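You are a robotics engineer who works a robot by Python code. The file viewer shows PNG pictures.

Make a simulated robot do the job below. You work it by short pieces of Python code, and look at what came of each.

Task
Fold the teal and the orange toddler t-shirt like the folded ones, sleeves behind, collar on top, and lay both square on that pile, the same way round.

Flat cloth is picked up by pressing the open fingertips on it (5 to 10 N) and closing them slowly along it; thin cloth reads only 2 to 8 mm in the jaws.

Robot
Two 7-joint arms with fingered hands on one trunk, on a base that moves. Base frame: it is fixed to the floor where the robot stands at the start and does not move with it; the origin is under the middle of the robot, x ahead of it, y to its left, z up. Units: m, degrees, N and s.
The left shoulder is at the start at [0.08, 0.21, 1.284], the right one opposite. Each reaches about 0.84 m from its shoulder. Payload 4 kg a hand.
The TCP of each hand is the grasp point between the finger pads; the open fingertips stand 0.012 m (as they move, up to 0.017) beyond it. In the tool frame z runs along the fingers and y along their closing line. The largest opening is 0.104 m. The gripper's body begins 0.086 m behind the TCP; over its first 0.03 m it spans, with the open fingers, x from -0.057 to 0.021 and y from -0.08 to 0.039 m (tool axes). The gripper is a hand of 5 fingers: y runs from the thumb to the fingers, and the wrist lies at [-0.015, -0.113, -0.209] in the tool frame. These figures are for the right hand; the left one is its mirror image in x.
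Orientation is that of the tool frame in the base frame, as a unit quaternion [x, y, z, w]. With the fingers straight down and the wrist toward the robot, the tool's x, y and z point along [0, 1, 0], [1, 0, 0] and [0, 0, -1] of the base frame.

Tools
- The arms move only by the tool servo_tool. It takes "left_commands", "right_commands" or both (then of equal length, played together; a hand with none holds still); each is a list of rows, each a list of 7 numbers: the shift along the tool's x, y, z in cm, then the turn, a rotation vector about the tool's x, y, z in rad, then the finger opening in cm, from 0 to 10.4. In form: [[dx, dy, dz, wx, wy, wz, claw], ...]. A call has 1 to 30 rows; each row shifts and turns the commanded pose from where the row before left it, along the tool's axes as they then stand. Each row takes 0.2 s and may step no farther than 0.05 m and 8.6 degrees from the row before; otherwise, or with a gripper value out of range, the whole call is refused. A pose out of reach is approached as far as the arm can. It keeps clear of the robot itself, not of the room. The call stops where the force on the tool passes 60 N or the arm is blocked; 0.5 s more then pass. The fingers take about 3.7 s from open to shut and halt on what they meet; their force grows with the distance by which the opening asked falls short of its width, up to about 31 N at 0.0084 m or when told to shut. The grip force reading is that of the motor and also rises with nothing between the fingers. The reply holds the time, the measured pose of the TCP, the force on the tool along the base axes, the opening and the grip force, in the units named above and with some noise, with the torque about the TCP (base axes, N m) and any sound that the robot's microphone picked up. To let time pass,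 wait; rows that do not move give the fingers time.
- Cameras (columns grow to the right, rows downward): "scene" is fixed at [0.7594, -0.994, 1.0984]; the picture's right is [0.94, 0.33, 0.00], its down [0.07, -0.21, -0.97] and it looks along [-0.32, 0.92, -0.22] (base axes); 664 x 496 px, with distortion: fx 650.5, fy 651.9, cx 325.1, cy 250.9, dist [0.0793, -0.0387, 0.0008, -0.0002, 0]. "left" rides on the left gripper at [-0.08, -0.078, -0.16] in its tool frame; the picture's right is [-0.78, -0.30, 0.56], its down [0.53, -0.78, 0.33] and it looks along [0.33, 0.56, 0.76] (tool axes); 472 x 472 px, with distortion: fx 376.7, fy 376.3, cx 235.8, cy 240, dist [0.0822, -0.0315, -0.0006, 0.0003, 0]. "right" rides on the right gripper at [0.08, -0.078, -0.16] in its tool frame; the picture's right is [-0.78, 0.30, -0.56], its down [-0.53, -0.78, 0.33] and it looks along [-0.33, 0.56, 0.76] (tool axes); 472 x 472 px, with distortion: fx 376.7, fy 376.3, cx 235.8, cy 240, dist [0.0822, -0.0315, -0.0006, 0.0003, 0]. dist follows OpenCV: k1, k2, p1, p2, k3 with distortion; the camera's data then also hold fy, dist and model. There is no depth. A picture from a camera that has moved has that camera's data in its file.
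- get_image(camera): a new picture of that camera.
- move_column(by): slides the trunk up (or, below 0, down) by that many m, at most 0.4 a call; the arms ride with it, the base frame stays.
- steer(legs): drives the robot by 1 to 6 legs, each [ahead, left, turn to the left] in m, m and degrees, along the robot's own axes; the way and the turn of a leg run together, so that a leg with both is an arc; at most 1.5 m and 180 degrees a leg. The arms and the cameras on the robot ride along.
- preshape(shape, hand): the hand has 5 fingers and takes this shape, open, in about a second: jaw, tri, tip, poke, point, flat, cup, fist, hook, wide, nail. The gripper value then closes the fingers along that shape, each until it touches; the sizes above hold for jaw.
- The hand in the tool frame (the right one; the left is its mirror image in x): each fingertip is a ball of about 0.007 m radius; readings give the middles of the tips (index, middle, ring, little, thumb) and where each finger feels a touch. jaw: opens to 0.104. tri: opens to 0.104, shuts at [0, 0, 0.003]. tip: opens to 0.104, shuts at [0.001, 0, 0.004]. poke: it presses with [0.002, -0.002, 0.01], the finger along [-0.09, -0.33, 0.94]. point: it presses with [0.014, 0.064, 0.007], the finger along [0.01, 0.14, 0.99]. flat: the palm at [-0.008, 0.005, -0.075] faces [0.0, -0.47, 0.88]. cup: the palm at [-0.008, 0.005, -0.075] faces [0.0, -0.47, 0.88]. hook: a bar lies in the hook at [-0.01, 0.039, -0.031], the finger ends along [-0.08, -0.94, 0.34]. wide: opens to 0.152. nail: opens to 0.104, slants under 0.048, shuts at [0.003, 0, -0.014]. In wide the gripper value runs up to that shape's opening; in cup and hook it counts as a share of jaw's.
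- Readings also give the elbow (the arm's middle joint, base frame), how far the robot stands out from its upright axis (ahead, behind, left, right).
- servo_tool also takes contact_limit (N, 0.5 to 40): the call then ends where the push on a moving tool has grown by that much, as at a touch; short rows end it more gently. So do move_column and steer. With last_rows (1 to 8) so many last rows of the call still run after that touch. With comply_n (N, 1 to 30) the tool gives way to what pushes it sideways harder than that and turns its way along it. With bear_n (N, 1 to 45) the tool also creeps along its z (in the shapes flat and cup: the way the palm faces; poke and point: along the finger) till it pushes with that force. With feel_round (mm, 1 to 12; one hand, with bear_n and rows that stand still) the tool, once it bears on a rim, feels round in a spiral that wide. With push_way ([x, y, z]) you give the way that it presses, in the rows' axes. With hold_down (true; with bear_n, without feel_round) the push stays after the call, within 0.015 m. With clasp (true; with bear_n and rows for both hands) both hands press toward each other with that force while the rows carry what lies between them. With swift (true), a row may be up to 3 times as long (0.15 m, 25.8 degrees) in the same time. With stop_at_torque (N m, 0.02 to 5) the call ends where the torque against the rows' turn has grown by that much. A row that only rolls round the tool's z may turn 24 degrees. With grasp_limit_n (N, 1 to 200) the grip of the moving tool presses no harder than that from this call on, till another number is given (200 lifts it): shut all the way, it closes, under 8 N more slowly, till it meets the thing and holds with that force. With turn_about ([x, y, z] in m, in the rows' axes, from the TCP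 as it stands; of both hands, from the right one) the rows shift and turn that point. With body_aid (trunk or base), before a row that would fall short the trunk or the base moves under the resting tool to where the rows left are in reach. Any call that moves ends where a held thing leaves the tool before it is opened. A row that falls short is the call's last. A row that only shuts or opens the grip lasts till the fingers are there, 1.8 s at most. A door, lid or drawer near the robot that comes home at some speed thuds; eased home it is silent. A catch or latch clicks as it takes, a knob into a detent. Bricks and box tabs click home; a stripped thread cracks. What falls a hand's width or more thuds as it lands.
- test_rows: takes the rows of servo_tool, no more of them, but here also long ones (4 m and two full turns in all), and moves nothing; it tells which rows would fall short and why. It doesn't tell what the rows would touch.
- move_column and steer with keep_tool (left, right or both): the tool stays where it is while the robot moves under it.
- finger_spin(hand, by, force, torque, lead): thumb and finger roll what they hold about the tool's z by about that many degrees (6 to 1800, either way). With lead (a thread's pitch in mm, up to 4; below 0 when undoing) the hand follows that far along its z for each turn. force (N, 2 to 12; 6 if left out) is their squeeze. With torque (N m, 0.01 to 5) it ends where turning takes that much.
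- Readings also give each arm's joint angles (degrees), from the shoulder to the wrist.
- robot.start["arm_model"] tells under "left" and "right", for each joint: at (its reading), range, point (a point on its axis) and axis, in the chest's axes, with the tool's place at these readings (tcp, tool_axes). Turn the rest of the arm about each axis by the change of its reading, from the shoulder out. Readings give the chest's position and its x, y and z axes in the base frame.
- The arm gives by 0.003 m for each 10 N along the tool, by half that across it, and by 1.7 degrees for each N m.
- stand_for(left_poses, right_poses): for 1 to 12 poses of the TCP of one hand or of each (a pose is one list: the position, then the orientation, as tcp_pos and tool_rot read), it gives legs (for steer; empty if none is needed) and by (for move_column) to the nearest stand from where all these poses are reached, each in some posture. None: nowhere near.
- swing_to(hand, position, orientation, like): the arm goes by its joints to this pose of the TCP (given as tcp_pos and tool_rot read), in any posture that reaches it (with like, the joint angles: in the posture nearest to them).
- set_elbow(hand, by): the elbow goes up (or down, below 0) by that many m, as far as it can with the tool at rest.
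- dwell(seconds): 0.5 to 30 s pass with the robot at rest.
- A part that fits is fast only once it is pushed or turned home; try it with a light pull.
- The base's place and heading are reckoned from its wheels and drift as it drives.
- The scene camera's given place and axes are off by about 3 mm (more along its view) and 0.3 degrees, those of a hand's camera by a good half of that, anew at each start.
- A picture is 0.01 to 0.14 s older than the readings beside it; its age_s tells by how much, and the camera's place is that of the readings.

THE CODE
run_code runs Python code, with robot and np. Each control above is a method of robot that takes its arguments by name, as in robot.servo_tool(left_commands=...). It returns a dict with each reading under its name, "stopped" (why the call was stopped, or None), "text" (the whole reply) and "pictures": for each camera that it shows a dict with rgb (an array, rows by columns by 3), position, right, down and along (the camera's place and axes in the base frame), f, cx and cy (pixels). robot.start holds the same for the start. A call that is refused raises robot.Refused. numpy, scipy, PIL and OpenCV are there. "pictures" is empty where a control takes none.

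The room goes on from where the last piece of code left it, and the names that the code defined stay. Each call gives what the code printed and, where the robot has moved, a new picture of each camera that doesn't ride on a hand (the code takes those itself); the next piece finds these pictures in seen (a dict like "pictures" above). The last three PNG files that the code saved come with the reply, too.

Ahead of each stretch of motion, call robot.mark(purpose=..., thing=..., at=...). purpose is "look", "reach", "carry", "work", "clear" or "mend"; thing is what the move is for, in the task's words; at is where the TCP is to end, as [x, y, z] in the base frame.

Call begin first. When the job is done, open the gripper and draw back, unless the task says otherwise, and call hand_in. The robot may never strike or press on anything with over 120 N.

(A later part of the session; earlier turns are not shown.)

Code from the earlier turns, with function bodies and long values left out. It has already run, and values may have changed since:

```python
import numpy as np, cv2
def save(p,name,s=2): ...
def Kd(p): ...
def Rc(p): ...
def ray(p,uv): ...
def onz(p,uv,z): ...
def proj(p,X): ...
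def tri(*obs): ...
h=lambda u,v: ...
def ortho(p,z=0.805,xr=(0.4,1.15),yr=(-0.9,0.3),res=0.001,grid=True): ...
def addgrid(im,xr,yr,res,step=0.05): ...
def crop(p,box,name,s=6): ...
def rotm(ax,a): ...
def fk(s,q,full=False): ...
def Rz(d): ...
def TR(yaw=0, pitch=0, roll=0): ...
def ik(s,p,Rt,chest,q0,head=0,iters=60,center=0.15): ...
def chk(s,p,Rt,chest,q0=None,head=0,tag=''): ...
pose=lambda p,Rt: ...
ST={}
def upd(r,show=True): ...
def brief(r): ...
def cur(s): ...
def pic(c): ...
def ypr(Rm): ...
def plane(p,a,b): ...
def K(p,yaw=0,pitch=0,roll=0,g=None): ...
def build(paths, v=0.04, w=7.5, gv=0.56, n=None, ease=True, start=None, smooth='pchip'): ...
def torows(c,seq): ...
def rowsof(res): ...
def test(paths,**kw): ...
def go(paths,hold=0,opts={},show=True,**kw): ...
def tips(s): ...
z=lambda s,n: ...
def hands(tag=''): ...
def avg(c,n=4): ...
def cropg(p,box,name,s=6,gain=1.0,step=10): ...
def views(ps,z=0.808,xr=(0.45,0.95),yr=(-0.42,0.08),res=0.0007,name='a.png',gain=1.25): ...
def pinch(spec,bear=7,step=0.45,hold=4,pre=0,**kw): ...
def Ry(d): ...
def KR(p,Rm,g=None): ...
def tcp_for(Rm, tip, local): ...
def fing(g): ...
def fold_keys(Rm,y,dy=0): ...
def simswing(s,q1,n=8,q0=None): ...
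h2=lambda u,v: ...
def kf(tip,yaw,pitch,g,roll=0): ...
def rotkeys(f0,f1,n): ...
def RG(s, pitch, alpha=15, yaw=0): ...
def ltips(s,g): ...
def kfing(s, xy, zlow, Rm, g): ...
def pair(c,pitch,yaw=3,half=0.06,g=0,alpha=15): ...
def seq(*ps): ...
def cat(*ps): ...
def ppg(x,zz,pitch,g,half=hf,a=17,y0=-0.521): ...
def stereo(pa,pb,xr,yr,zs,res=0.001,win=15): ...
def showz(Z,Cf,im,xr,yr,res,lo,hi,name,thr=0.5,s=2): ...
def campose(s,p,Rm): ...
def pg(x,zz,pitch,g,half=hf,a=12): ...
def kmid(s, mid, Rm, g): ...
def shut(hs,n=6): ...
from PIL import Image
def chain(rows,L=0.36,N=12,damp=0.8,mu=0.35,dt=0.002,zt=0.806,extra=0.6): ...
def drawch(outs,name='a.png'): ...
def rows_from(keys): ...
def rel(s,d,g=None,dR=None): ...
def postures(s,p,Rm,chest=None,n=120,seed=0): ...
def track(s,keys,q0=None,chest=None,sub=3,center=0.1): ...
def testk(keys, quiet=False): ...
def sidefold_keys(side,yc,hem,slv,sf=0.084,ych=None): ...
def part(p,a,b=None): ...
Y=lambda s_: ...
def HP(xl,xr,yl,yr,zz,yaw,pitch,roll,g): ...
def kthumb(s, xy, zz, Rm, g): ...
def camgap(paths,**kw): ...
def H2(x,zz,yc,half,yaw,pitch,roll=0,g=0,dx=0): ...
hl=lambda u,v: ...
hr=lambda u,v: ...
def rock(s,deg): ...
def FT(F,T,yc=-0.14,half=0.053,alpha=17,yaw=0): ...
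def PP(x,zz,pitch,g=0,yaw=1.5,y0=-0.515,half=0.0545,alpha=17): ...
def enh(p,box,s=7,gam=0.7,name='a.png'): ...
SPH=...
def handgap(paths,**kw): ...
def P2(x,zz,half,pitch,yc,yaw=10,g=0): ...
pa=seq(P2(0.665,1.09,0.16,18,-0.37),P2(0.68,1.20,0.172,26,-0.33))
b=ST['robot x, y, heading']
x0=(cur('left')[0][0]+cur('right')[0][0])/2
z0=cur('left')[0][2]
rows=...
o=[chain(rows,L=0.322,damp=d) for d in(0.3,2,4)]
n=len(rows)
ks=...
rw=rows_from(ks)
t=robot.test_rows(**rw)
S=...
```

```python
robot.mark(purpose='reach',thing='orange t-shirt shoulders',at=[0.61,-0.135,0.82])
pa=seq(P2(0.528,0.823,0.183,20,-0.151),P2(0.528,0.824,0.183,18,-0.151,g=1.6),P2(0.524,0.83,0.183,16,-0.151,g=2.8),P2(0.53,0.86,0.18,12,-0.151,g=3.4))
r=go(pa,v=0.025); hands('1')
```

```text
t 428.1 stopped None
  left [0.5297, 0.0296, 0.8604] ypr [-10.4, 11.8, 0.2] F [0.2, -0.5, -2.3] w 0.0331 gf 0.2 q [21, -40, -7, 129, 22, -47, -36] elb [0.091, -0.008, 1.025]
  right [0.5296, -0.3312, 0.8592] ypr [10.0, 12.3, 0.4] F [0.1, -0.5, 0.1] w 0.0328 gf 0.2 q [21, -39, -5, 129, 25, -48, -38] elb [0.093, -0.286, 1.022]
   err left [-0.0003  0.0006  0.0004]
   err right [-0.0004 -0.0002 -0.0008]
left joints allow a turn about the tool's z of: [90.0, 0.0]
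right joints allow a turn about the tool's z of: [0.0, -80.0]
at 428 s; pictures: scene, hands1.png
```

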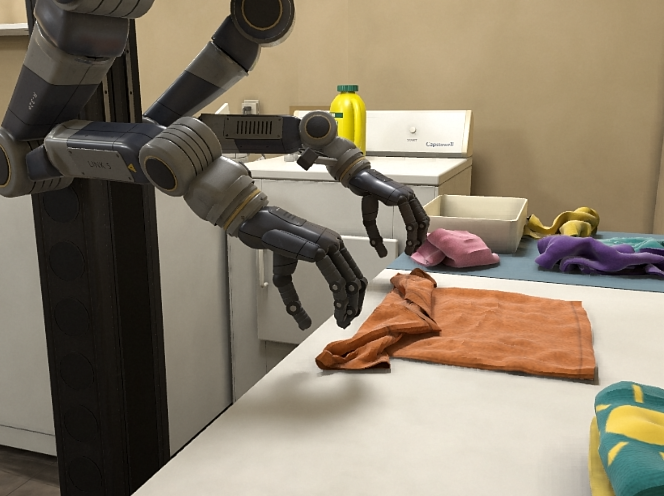

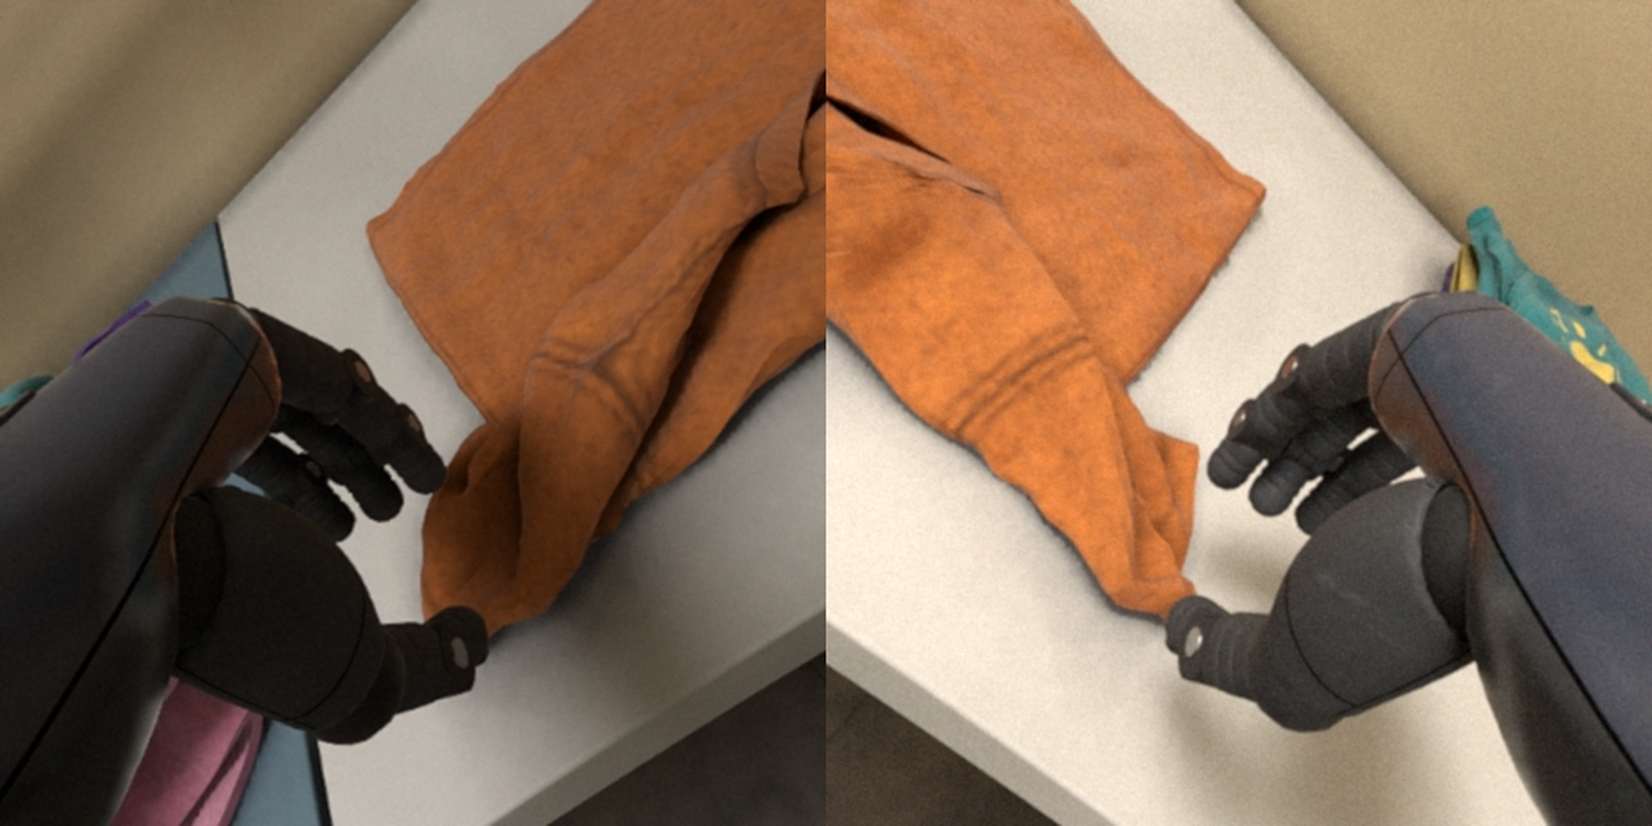

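```python
import inspect
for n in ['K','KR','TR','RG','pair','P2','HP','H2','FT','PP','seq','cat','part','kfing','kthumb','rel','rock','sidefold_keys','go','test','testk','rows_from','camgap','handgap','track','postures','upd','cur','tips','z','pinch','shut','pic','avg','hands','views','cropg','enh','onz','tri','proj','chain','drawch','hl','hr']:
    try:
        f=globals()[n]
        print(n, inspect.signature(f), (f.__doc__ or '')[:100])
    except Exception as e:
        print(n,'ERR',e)
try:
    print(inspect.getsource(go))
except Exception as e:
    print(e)
hands('a')
```

```text
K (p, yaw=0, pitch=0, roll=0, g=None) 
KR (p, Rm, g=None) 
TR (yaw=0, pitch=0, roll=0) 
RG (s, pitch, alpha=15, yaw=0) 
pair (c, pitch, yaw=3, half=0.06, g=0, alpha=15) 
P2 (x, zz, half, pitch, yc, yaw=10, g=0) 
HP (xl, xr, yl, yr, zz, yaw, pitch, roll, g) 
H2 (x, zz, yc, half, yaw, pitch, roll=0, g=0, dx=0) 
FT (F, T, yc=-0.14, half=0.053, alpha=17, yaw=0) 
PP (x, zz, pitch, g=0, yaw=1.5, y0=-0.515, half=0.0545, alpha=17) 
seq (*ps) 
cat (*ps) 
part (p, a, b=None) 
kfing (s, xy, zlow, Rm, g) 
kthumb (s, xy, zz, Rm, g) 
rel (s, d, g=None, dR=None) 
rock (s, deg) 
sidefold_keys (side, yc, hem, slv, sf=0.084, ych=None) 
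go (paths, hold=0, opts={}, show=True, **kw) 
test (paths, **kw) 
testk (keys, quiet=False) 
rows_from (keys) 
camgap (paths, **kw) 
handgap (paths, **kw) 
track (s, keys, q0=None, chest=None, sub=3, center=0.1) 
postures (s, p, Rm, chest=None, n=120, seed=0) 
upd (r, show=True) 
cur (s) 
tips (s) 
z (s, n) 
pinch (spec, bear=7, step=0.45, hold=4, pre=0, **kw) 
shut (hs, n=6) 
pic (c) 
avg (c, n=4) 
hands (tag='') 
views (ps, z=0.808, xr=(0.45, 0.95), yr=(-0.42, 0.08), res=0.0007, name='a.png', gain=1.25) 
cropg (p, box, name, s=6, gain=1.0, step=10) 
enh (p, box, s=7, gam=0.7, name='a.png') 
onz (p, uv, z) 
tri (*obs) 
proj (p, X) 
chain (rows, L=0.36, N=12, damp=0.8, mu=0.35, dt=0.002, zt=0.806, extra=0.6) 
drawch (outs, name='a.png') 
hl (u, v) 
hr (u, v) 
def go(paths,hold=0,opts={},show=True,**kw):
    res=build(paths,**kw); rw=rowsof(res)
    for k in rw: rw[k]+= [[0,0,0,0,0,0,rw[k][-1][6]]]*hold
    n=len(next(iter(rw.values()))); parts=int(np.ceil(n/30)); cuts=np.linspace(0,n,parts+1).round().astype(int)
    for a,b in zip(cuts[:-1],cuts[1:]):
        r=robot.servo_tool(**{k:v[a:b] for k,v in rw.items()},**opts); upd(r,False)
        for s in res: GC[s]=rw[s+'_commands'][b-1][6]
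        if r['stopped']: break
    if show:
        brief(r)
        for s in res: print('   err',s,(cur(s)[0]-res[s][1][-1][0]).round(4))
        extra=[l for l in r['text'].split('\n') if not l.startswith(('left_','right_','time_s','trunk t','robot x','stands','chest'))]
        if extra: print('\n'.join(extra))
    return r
at 428 s; pictures: handsa.png
```

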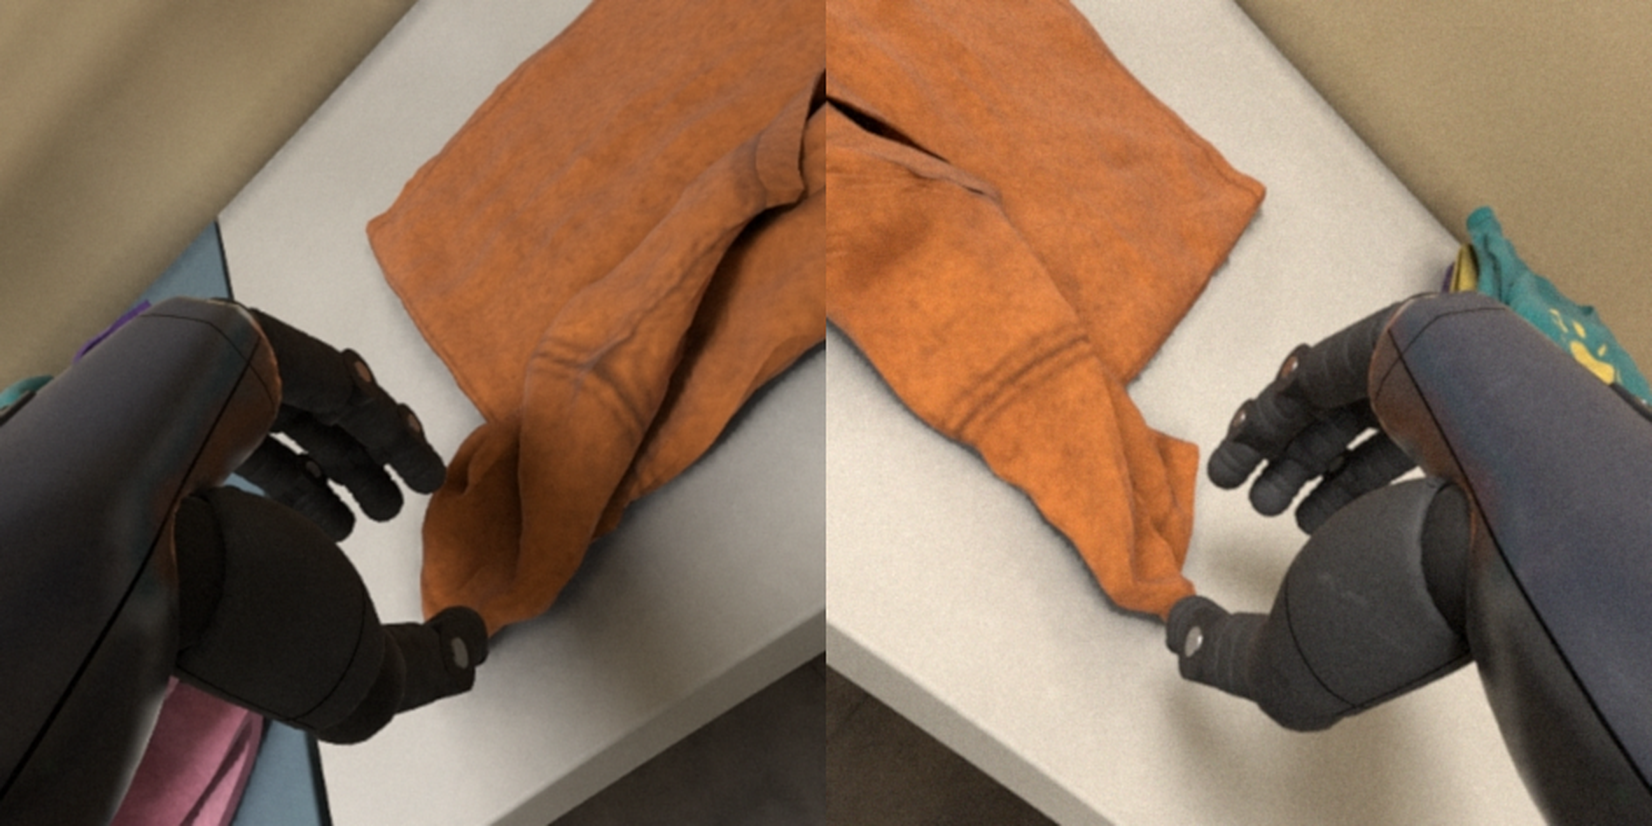

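```python
ps=avg('scene',4)
enh(ps,(200,230,520,420),s=4,name='b.png')
```

```text
at 428 s; pictures: b.png
```

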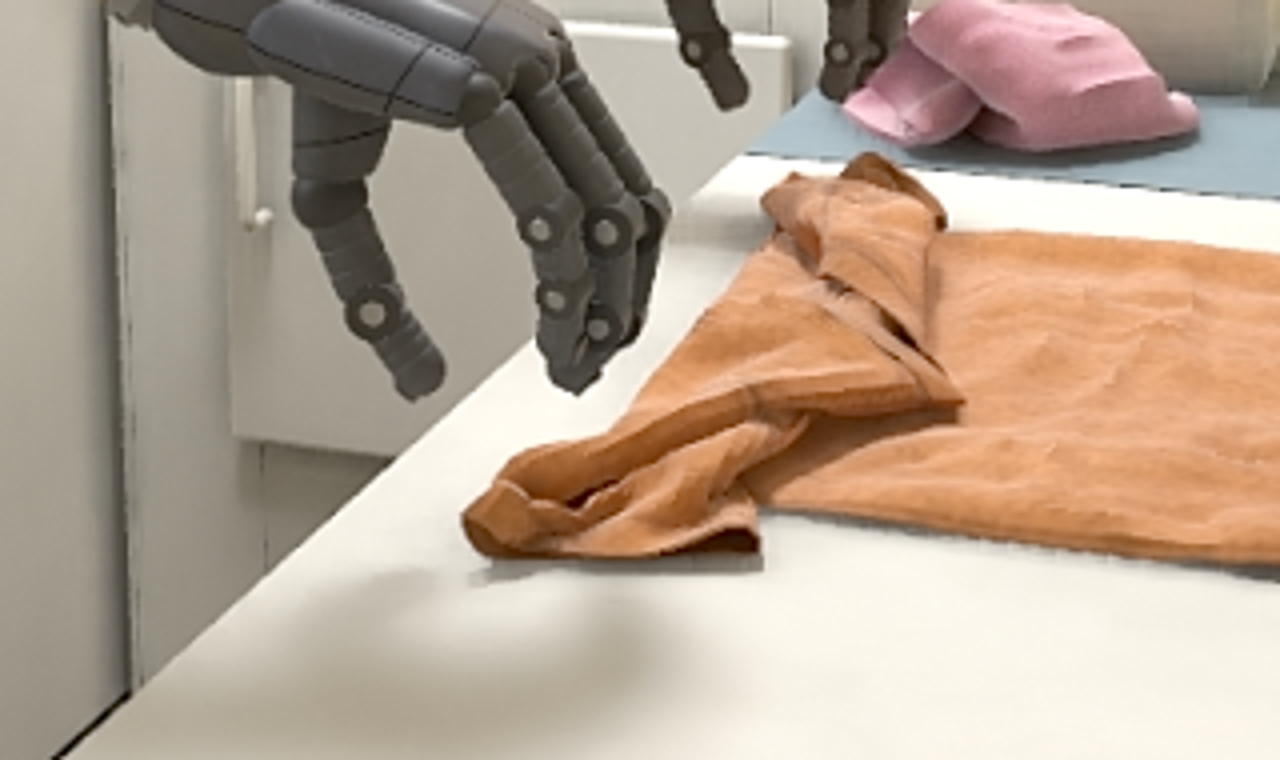

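```python
a,b=avg('left',3),avg('right',3)
views([a,b],z=0.815,xr=(0.42,0.87),yr=(-0.40,0.10),res=0.0006,name='a.png')
print(tips('left'));print(tips('right'))
```

```text
[[0.5522 0.0195 0.8614]
 [0.5559 0.0367 0.8615]
 [0.5579 0.0528 0.866 ]
 [0.5608 0.0677 0.8778]
 [0.5057 0.0343 0.8527]]
[[ 0.5531 -0.3205  0.8607]
 [ 0.5563 -0.3379  0.8602]
 [ 0.5578 -0.3547  0.8628]
 [ 0.5589 -0.3699  0.8762]
 [ 0.5071 -0.3358  0.851 ]]
at 428 s; pictures: a.png
```

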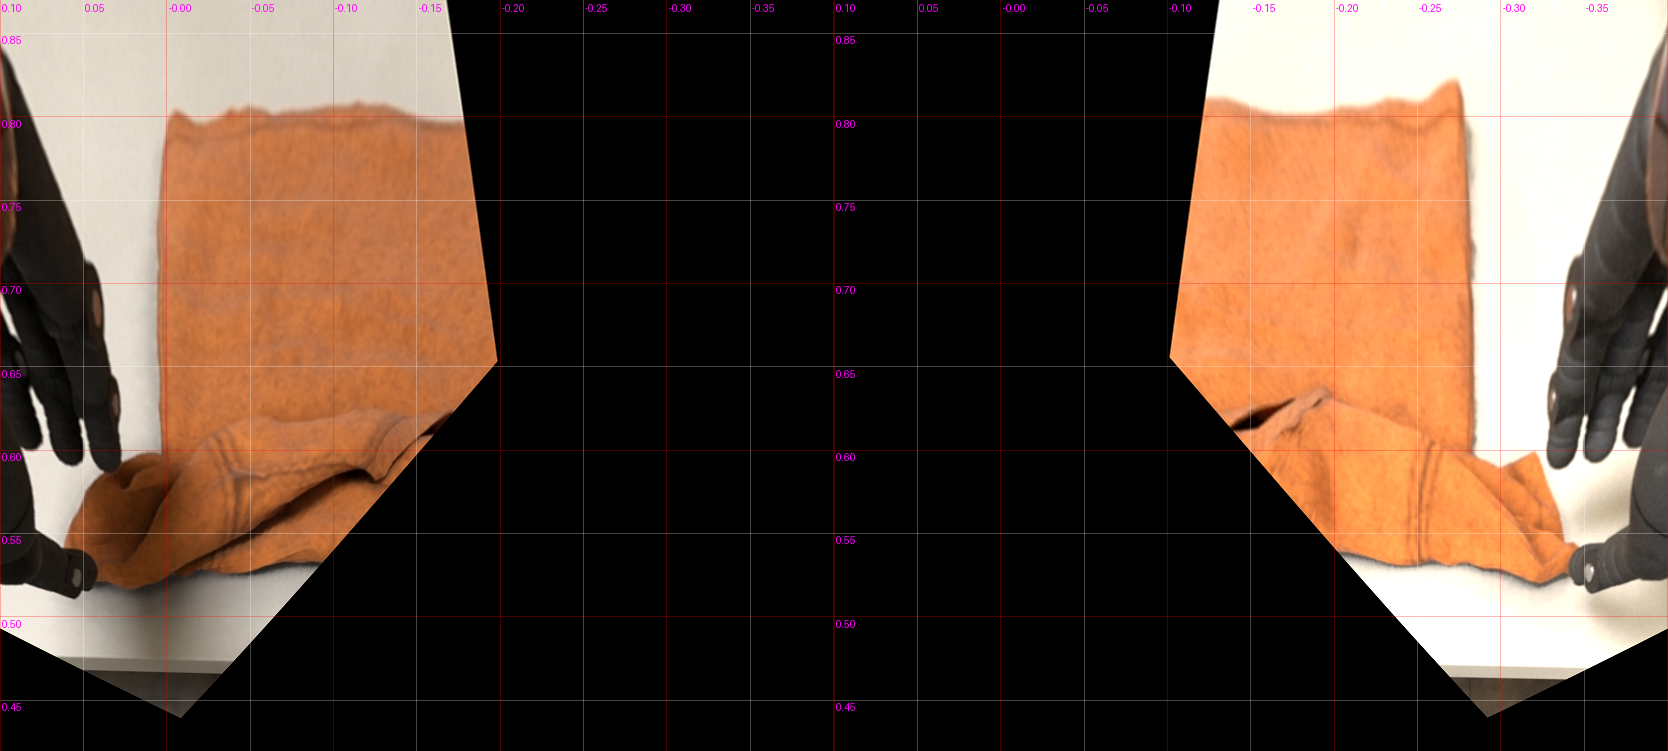

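```python
sc=lambda u,v:(200+u/4-0.5,230+v/4-0.5)
print('R collar tip',tri((ps,sc(962,402)),(b,hr(1000,200))))
print('R seam edge',tri((ps,sc(800,415)),(b,hr(1088,338))))
print('R seam edge2',tri((ps,sc(752,392)),(b,hr(1088,338))))
print('R cuff low',tri((ps,sc(760,545)),(b,hr(1198,447))))
print('L collar',tri((ps,sc(815,275)),(a,hl(803,195))))
print('L seam',tri((ps,sc(835,190)),(a,hl(590,362))))
enh(ps,(350,255,470,375),s=9,name='b.png')
enh(b,(0,40,260,380),s=3,name='c.png')
enh(a,(212,40,472,380),s=3,name='d.png')
```

```text
R collar tip (array([ 0.63763914, -0.19657994,  0.81297158]), [0.0006, 0.0006])
R seam edge (array([ 0.59797352, -0.25956431,  0.82456118]), [0.0018, 0.0018])
R seam edge2 (array([ 0.58533653, -0.26129483,  0.83295299]), [0.001, 0.001])
R cuff low (array([ 0.60295263, -0.32245054,  0.8102494 ]), [0.0007, 0.0007])
L collar (array([ 0.57225163, -0.1216141 ,  0.82674514]), [0.0012, 0.0012])
L seam (array([ 0.56336121, -0.04049866,  0.83743858]), [0.0007, 0.0007])
at 428 s; pictures: b.png, c.png, d.png
```

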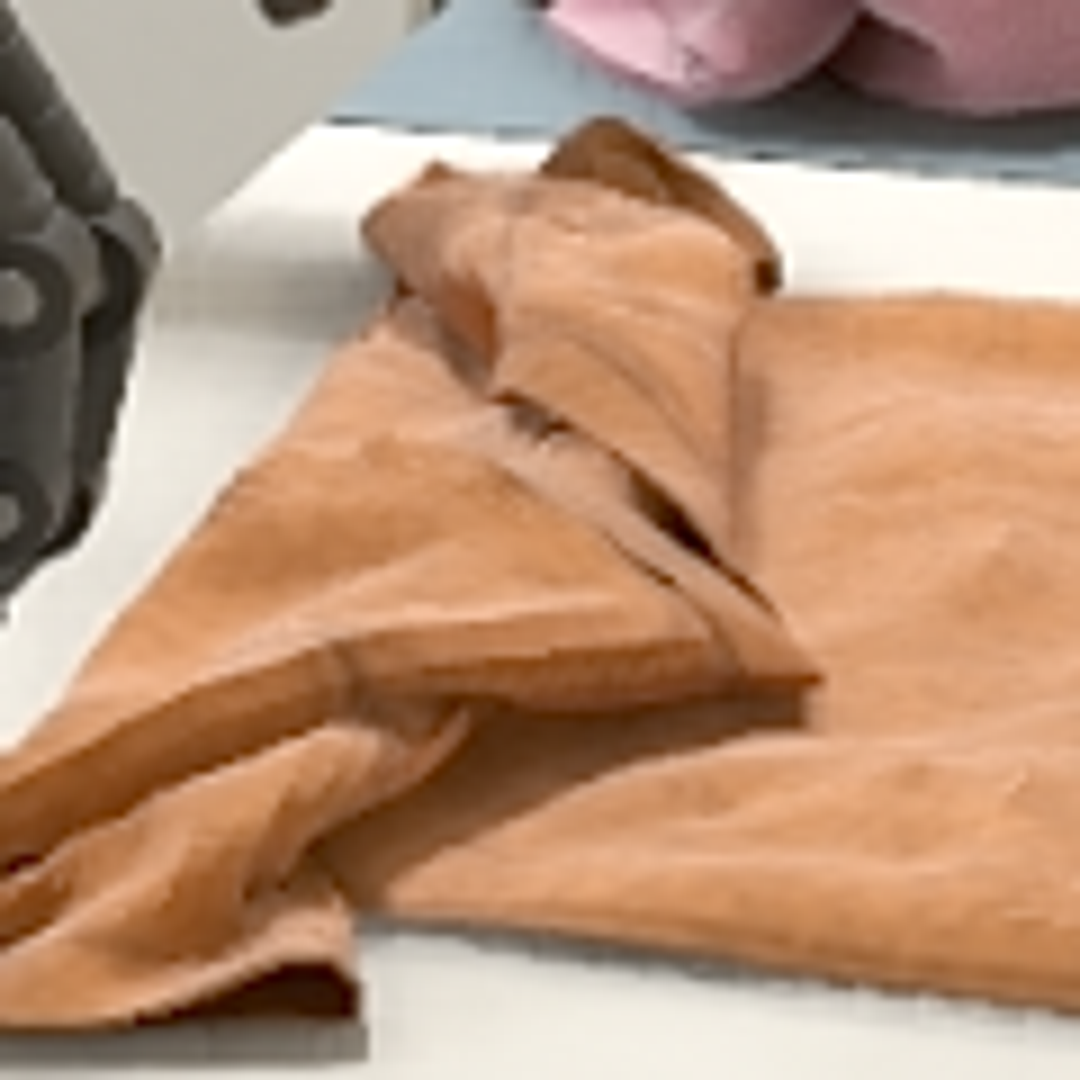

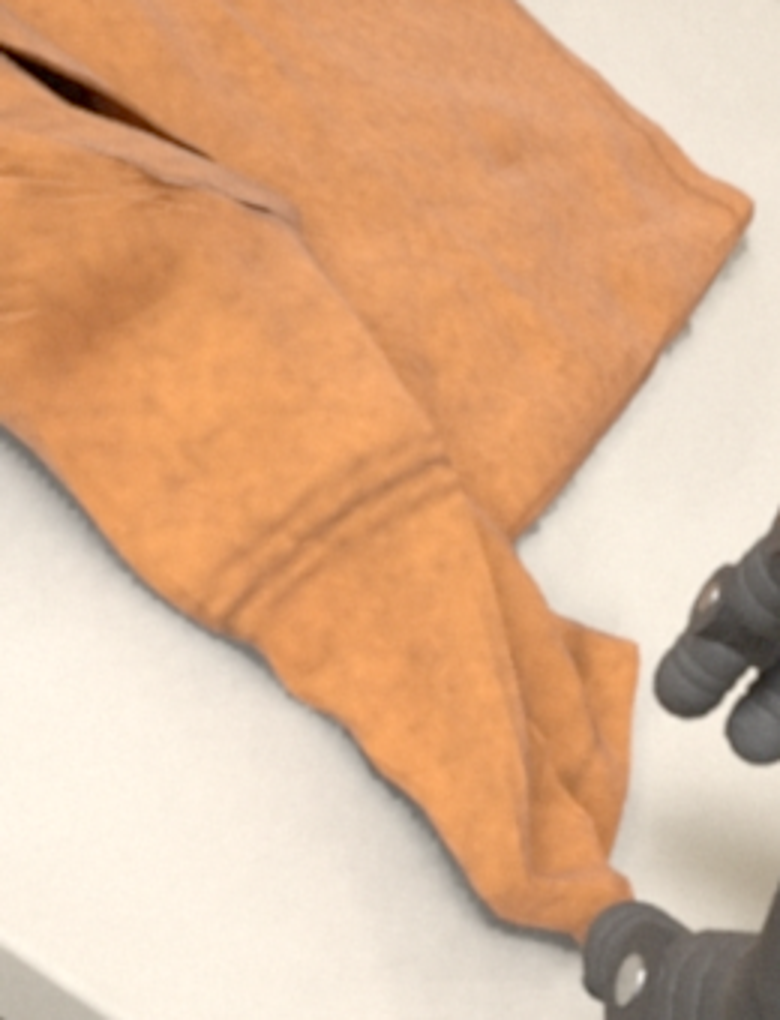

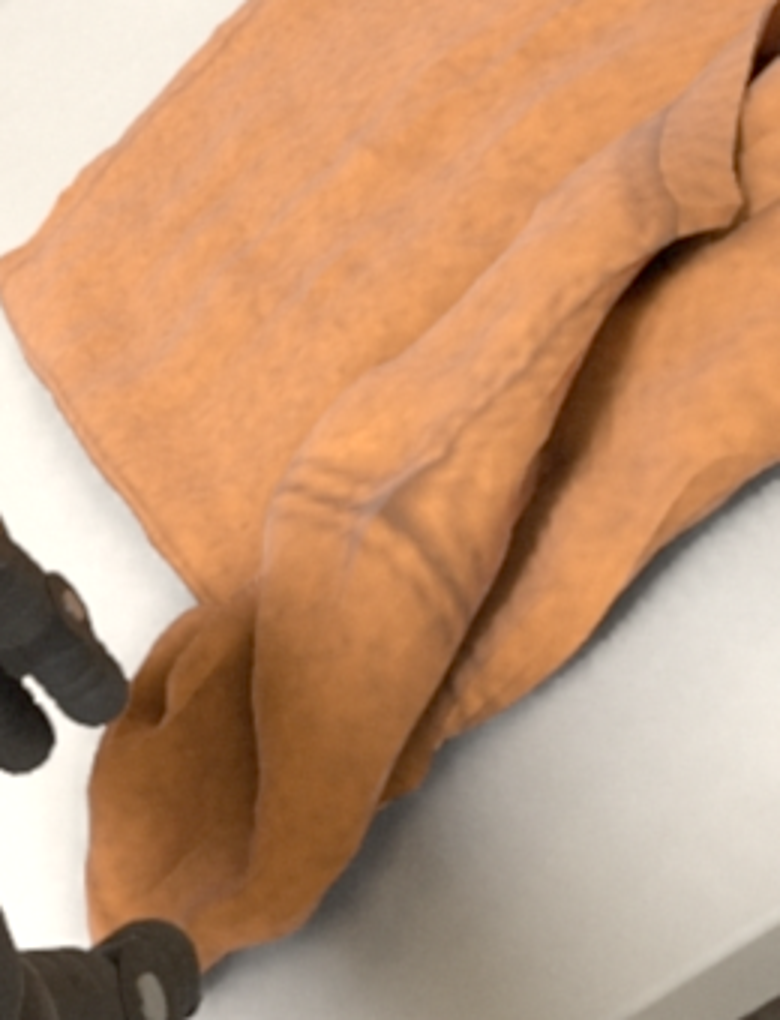

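```python
print(SPH)
app={'left':[K((0.555,-0.02,0.878),-10,6,0,5.0),K((0.570,-0.062,0.868),-10,0,0,6.2)],
     'right':[K((0.575,-0.29,0.880),6,-2,2,4.0),K((0.603,-0.244,0.866),0,-15,3,4.8)]}
dn={'left':[K((0.570,-0.062,0.830),-10,0,0,6.2)],'right':[K((0.603,-0.244,0.827),0,-15,3,4.8)]}
fl={'left':[K((0.570,-0.062,0.830),-10,0,0,0),K((0.558,-0.055,0.885),-14,3,0,0),K((0.515,-0.046,0.895),-22,8,0,0),K((0.48,-0.042,0.862),-28,14,0,0),K((0.465,-0.041,0.830),-30,18,0,0)],
    'right':[K((0.585,-0.244,0.827),0,-15,3,0),K((0.565,-0.242,0.885),8,-8,2,0),K((0.517,-0.24,0.895),20,4,0,0),K((0.48,-0.239,0.862),28,13,0,0),K((0.465,-0.239,0.830),30,18,0,0)]}
P=cat(app,dn,fl)
testk(P); camgap(P); handgap(P)
for s in P: track(s,P[s])
print({k:v for k,v in ST.items() if 'stand' in k or 'chest' in k or 'robot' in k})
```

```text
[((0.08, -0.078, -0.16), 0.022), ((0.045, -0.075, -0.155), 0.012), ((-0.015, -0.113, -0.209), 0.052), ((-0.015, -0.065, -0.16), 0.042), ((-0.017, -0.01, -0.11), 0.04), ((0.004, 0.03, -0.06), 0.018), ((-0.03, 0.03, -0.05), 0.026), ((0.003, -0.035, -0.06), 0.02), ((-0.005, 0, -0.005), 0.018)]
every row is in reach
camera gap [0.23  0.203 0.17  0.136 0.104 0.103 0.103 0.102 0.102 0.101 0.101 0.1
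 0.098 0.096 0.095 0.092 0.09  0.086 0.081 0.084 0.099 0.121 0.151 0.174
 0.183]
hand gap [0.186 0.159 0.126 0.092 0.06  0.059 0.059 0.058 0.058 0.057 0.057 0.056
 0.054 0.052 0.051 0.048 0.046 0.042 0.037 0.04  0.055 0.077 0.107 0.13
 0.139]
   [ 0.555 -0.02   0.878] [-10.0, 6.0, 0.0] [ 28. -29. -32. 129.  -5. -61. -14.] err 0.000 marg 18 elb [ 0.14 -0.    0.99]
   [ 0.57  -0.062  0.868] [-10.0, -0.0, 0.0] [ 32. -18. -49. 122. -15. -72.   1.] err 0.000 marg 25 elb [0.19 0.02 0.96]
   [ 0.57  -0.062  0.83 ] [-10.0, -0.0, 0.0] [ 30. -21. -44. 116. -14. -63.  -1.] err 0.000 marg 31 elb [0.17 0.01 0.97]
   [ 0.57  -0.062  0.83 ] [-10.0, -0.0, 0.0] [ 29. -21. -43. 116. -14. -63.  -0.] err 0.000 marg 31 elb [0.17 0.02 0.97]
   [ 0.558 -0.055  0.885] [-14.0, 3.0, 0.0] [ 26. -22. -41. 127. -10. -70.  -7.] err 0.000 marg 20 elb [0.17 0.02 0.97]
   [ 0.515 -0.046  0.895] [-22.0, 8.0, 0.0] [ 16. -36. -23. 135.   4. -59. -24.] err 0.000 marg 12 elb [0.1  0.02 1.01]
   [ 0.48  -0.042  0.862] [-28.0, 14.0, -0.0] [ -0. -49.  -5. 131.  27. -38. -41.] err 0.000 marg 16 elb [0.05 0.07 1.06]
   [ 0.465 -0.041  0.83 ] [-30.0, 18.0, 0.0] [-13. -53.   1. 123.  43. -22. -51.] err 0.000 marg 13 elb [0.04 0.12 1.07]
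   [ 0.575 -0.29   0.88 ] [6.0, -2.0, 2.0] [ 31. -14. -36. 125.  -4. -79.  -4.] err 0.000 marg 22 elb [ 0.2  -0.32  0.95]
   [ 0.603 -0.244  0.866] [0.0, -15.0, 3.0] [ 27.  11. -50. 110.   2. -96.  26.] err 0.000 marg 19 elb [ 0.32 -0.39  0.94]
   [ 0.603 -0.244  0.827] [0.0, -15.0, 3.0] [ 28.   5. -49. 105.  -2. -87.  23.] err 0.000 marg 28 elb [ 0.29 -0.38  0.94]
   [ 0.585 -0.244  0.827] [0.0, -15.0, 3.0] [ 29.   1. -49. 108.  -5. -87.  21.] err 0.000 marg 28 elb [ 0.27 -0.36  0.94]
   [ 0.565 -0.242  0.885] [8.0, -8.0, 2.0] [ 29.  -5. -49. 122.  -7. -90.  10.] err 0.000 marg 25 elb [ 0.24 -0.35  0.94]
   [ 0.517 -0.24   0.895] [20.0, 4.0, 0.0] [ 21. -32. -32. 134.  -5. -66. -18.] err 0.000 marg 13 elb [ 0.12 -0.3   1.  ]
   [ 0.48  -0.239  0.862] [28.0, 13.0, 0.0] [  1. -48.  -9. 131.  20. -39. -37.] err 0.000 marg 16 elb [ 0.05 -0.35  1.05]
   [ 0.465 -0.239  0.83 ] [30.0, 18.0, 0.0] [-12. -52.  -2. 123.  35. -21. -44.] err 0.000 marg 14 elb [ 0.04 -0.41  1.07]
{'robot x, y, heading': [0.2056, -0.1468, -0.2], 'stands out': [0.38, 0.27, 0.29, 0.29], 'chest position': [0.2065, -0.1472, 1.2414], 'chest axes': [[1.0, -0.0058, -0.0003], [0.0058, 1.0, 0.0], [0.0003, 0.0, 1.0]]}
at 428 s; pictures: scene
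```

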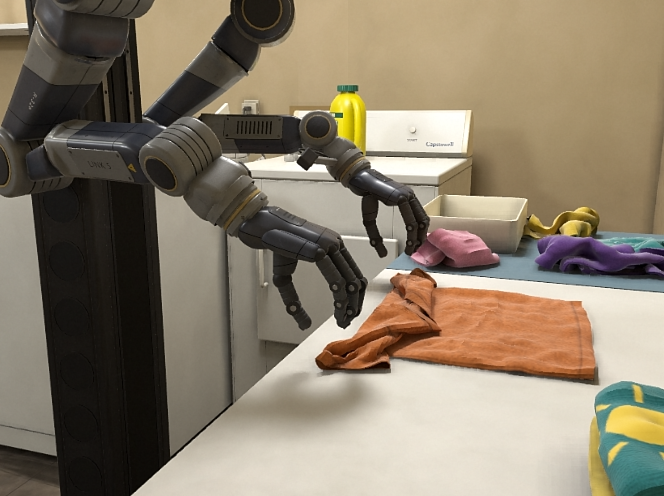

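```python
robot.mark(purpose='reach',thing='shoulders of the orange t-shirt',at=[0.603,-0.244,0.827])
r=go(app)
a,b=hands('a')
ps=avg('scene',3); enh(ps,(300,220,500,380),s=6,name='b.png')
print(tips('left'));print(tips('right'))
```

```text
t 430.7 stopped None
  left [0.5706, -0.0613, 0.8683] ypr [-9.8, -0.0, -0.4] F [0.6, -0.7, -1.1] w 0.0618 gf 0.0 q [29, -18, -46, 122, -14, -72, 2] elb [0.188, 0.025, 0.96]
  right [0.6037, -0.2448, 0.865] ypr [0.1, -15.0, 2.7] F [0.3, -1.0, -0.7] w 0.0472 gf 0.0 q [18, 10, -40, 110, 0, -96, 24] elb [0.313, -0.381, 0.943]
   err left [0.0006 0.0007 0.0003]
   err right [ 0.0007 -0.0008 -0.001 ]
left joints allow a turn about the tool's z of: [250.0, -140.0]
right joints allow a turn about the tool's z of: [40.0, -220.0]
[[ 0.6064 -0.0735  0.864 ]
 [ 0.6097 -0.057   0.8644]
 [ 0.6129 -0.04    0.8677]
 [ 0.6179 -0.026   0.8799]
 [ 0.5316 -0.0545  0.8659]]
[[ 0.6325 -0.2381  0.8535]
 [ 0.6319 -0.2557  0.8516]
 [ 0.6338 -0.2736  0.8551]
 [ 0.6379 -0.2877  0.8662]
 [ 0.5715 -0.2449  0.8708]]
at 431 s; pictures: scene, handsa.png, b.png
```

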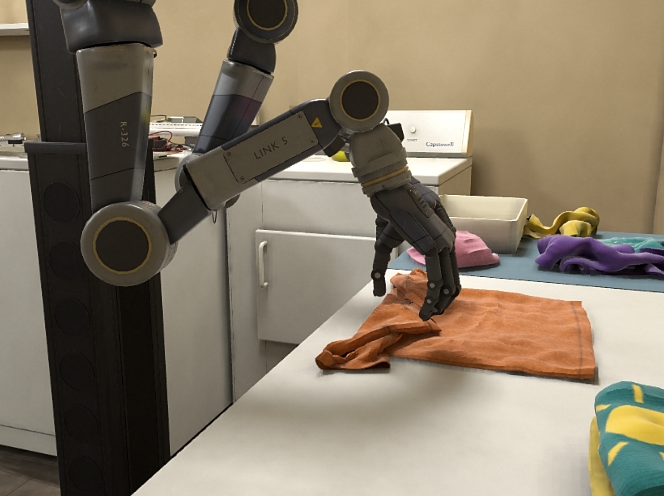

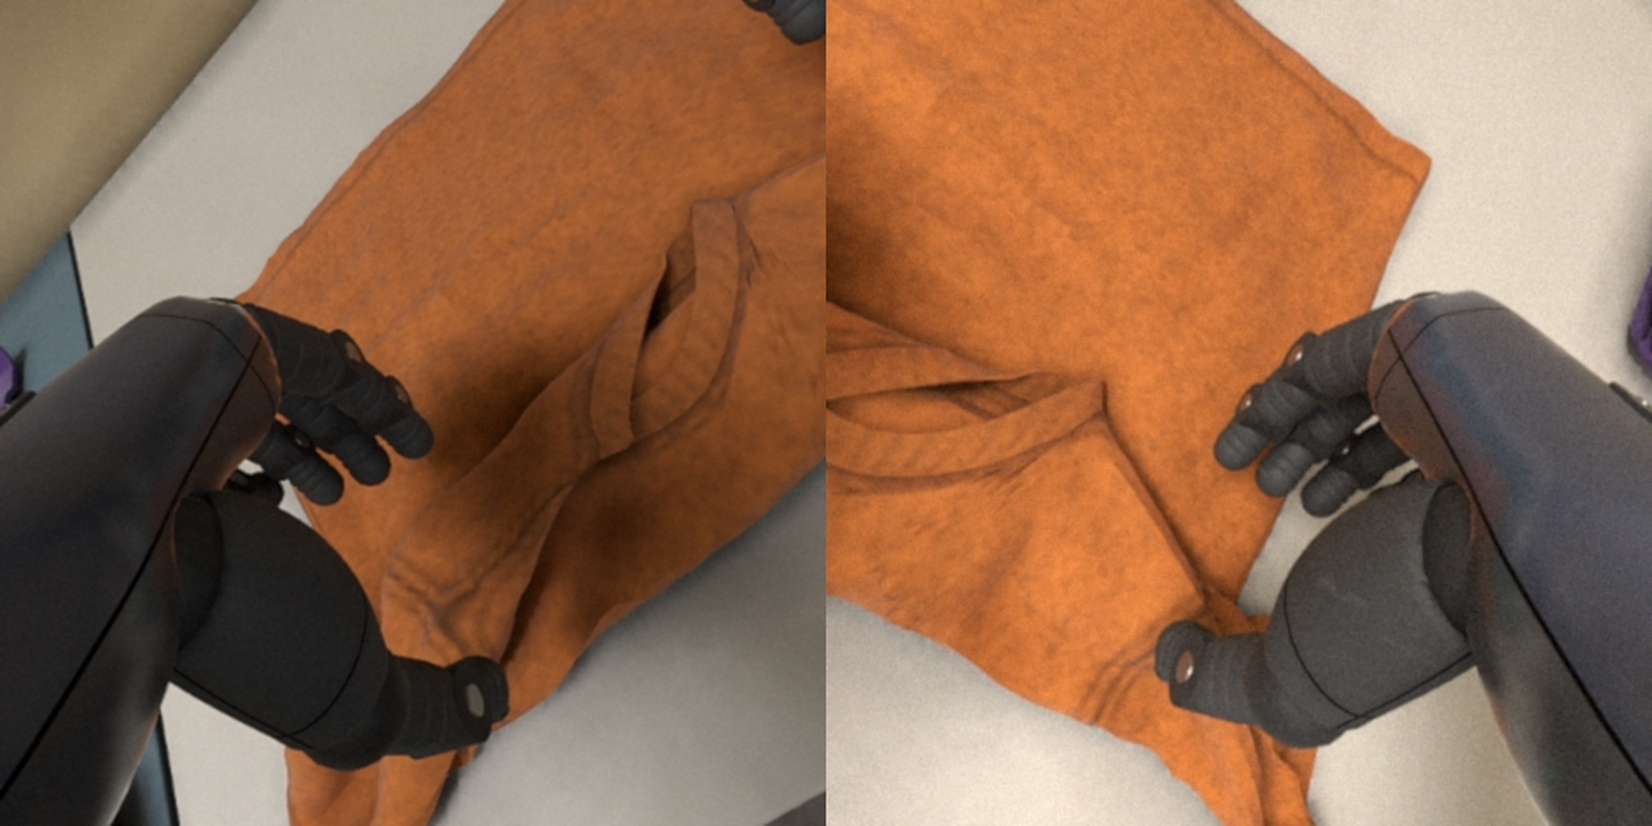

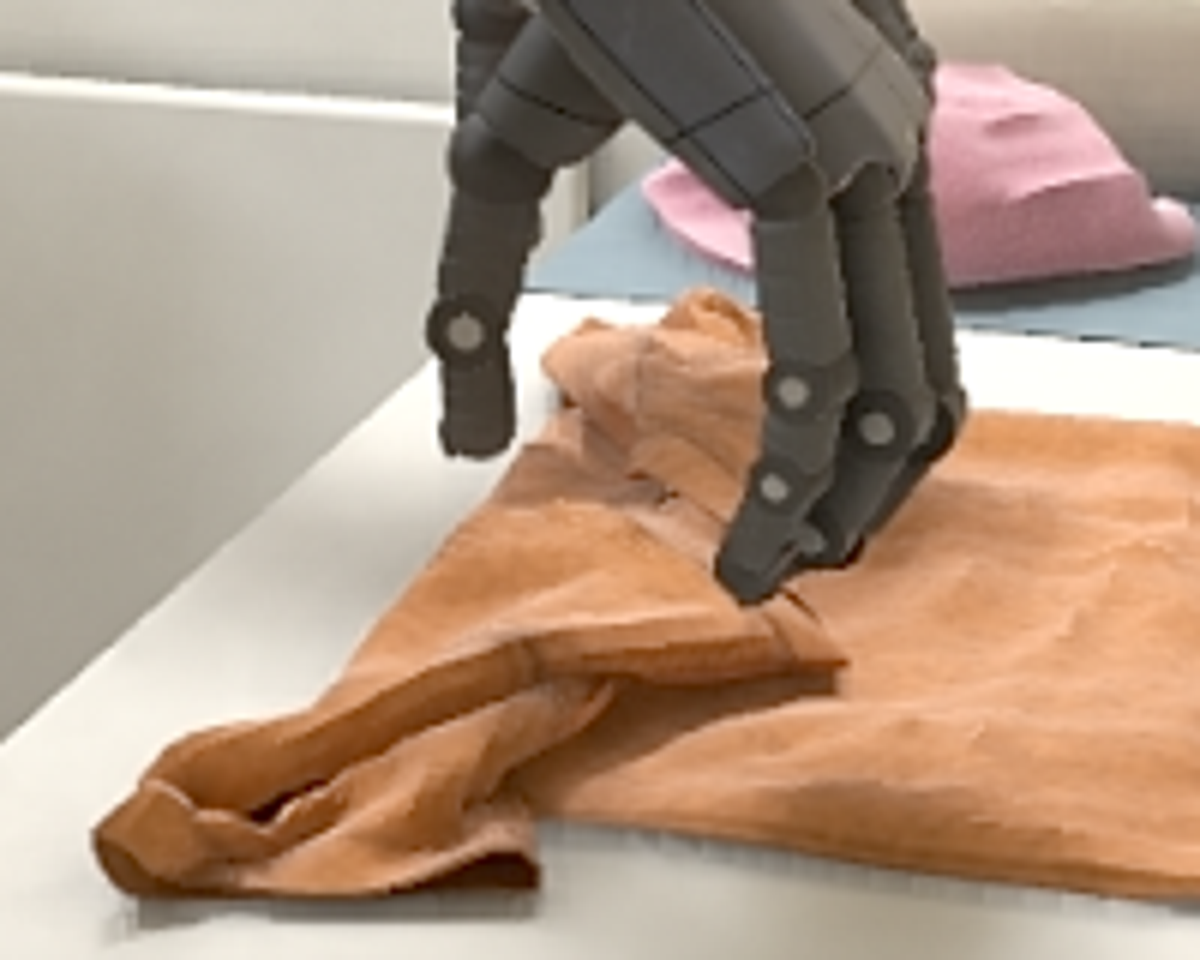

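```python
views([a,b],z=0.826,xr=(0.48,0.70),yr=(-0.32,0.02),res=0.0004,name='a.png',gain=1.4)
```

```text
at 431 s; pictures: a.png
```

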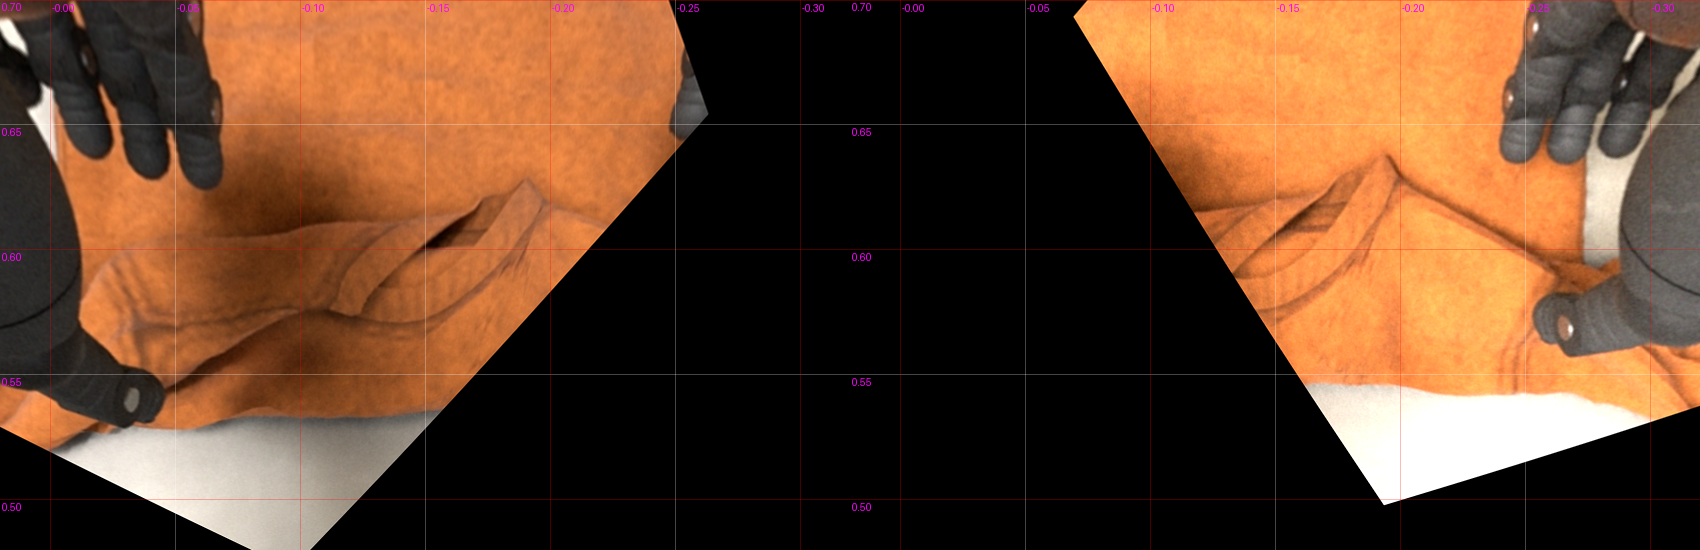

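```python
dn={'left':[K((0.577,-0.063,0.829),-10,0,0,6.2)],'right':[K((0.603,-0.238,0.828),0,-15,3,4.6)]}
r=go(dn,show=False)
cl={'left':[K((0.574,-0.063,0.828),-10,0,0,3.2),K((0.571,-0.063,0.829),-10,0,0,1.3),K((0.571,-0.063,0.830),-10,0,0,0)],
    'right':[K((0.591,-0.238,0.8255),0,-15,3,2.9),K((0.583,-0.238,0.825),0,-15,3,1.3),K((0.580,-0.238,0.826),0,-15,3,0)]}
r=go(cl,hold=4,ease=False)
a,b=hands('a')
ps=avg('scene',3); enh(ps,(300,220,500,380),s=6,name='b.png')
```

```text
t 436.2 stopped None
  left [0.5712, -0.0629, 0.8303] ypr [-10.3, -0.1, -0.2] F [0.5, 0.1, -2.6] w 0.0043 gf 31.2 q [28, -21, -42, 117, -14, -64, 0] elb [0.174, 0.019, 0.966]
  right [0.5797, -0.2377, 0.8262] ypr [-0.1, -15.0, 2.6] F [0.7, -1.3, 1.2] w 0.0019 gf 31.0 q [18, 0, -40, 109, -6, -87, 22] elb [0.264, -0.364, 0.942]
   err left [0.0002 0.0001 0.0003]
   err right [-0.0003  0.0003  0.0002]
left joints allow a turn about the tool's z of: [240.0, -140.0]
right joints allow a turn about the tool's z of: [50.0, -220.0]
at 436 s; pictures: scene, handsa.png, b.png
```

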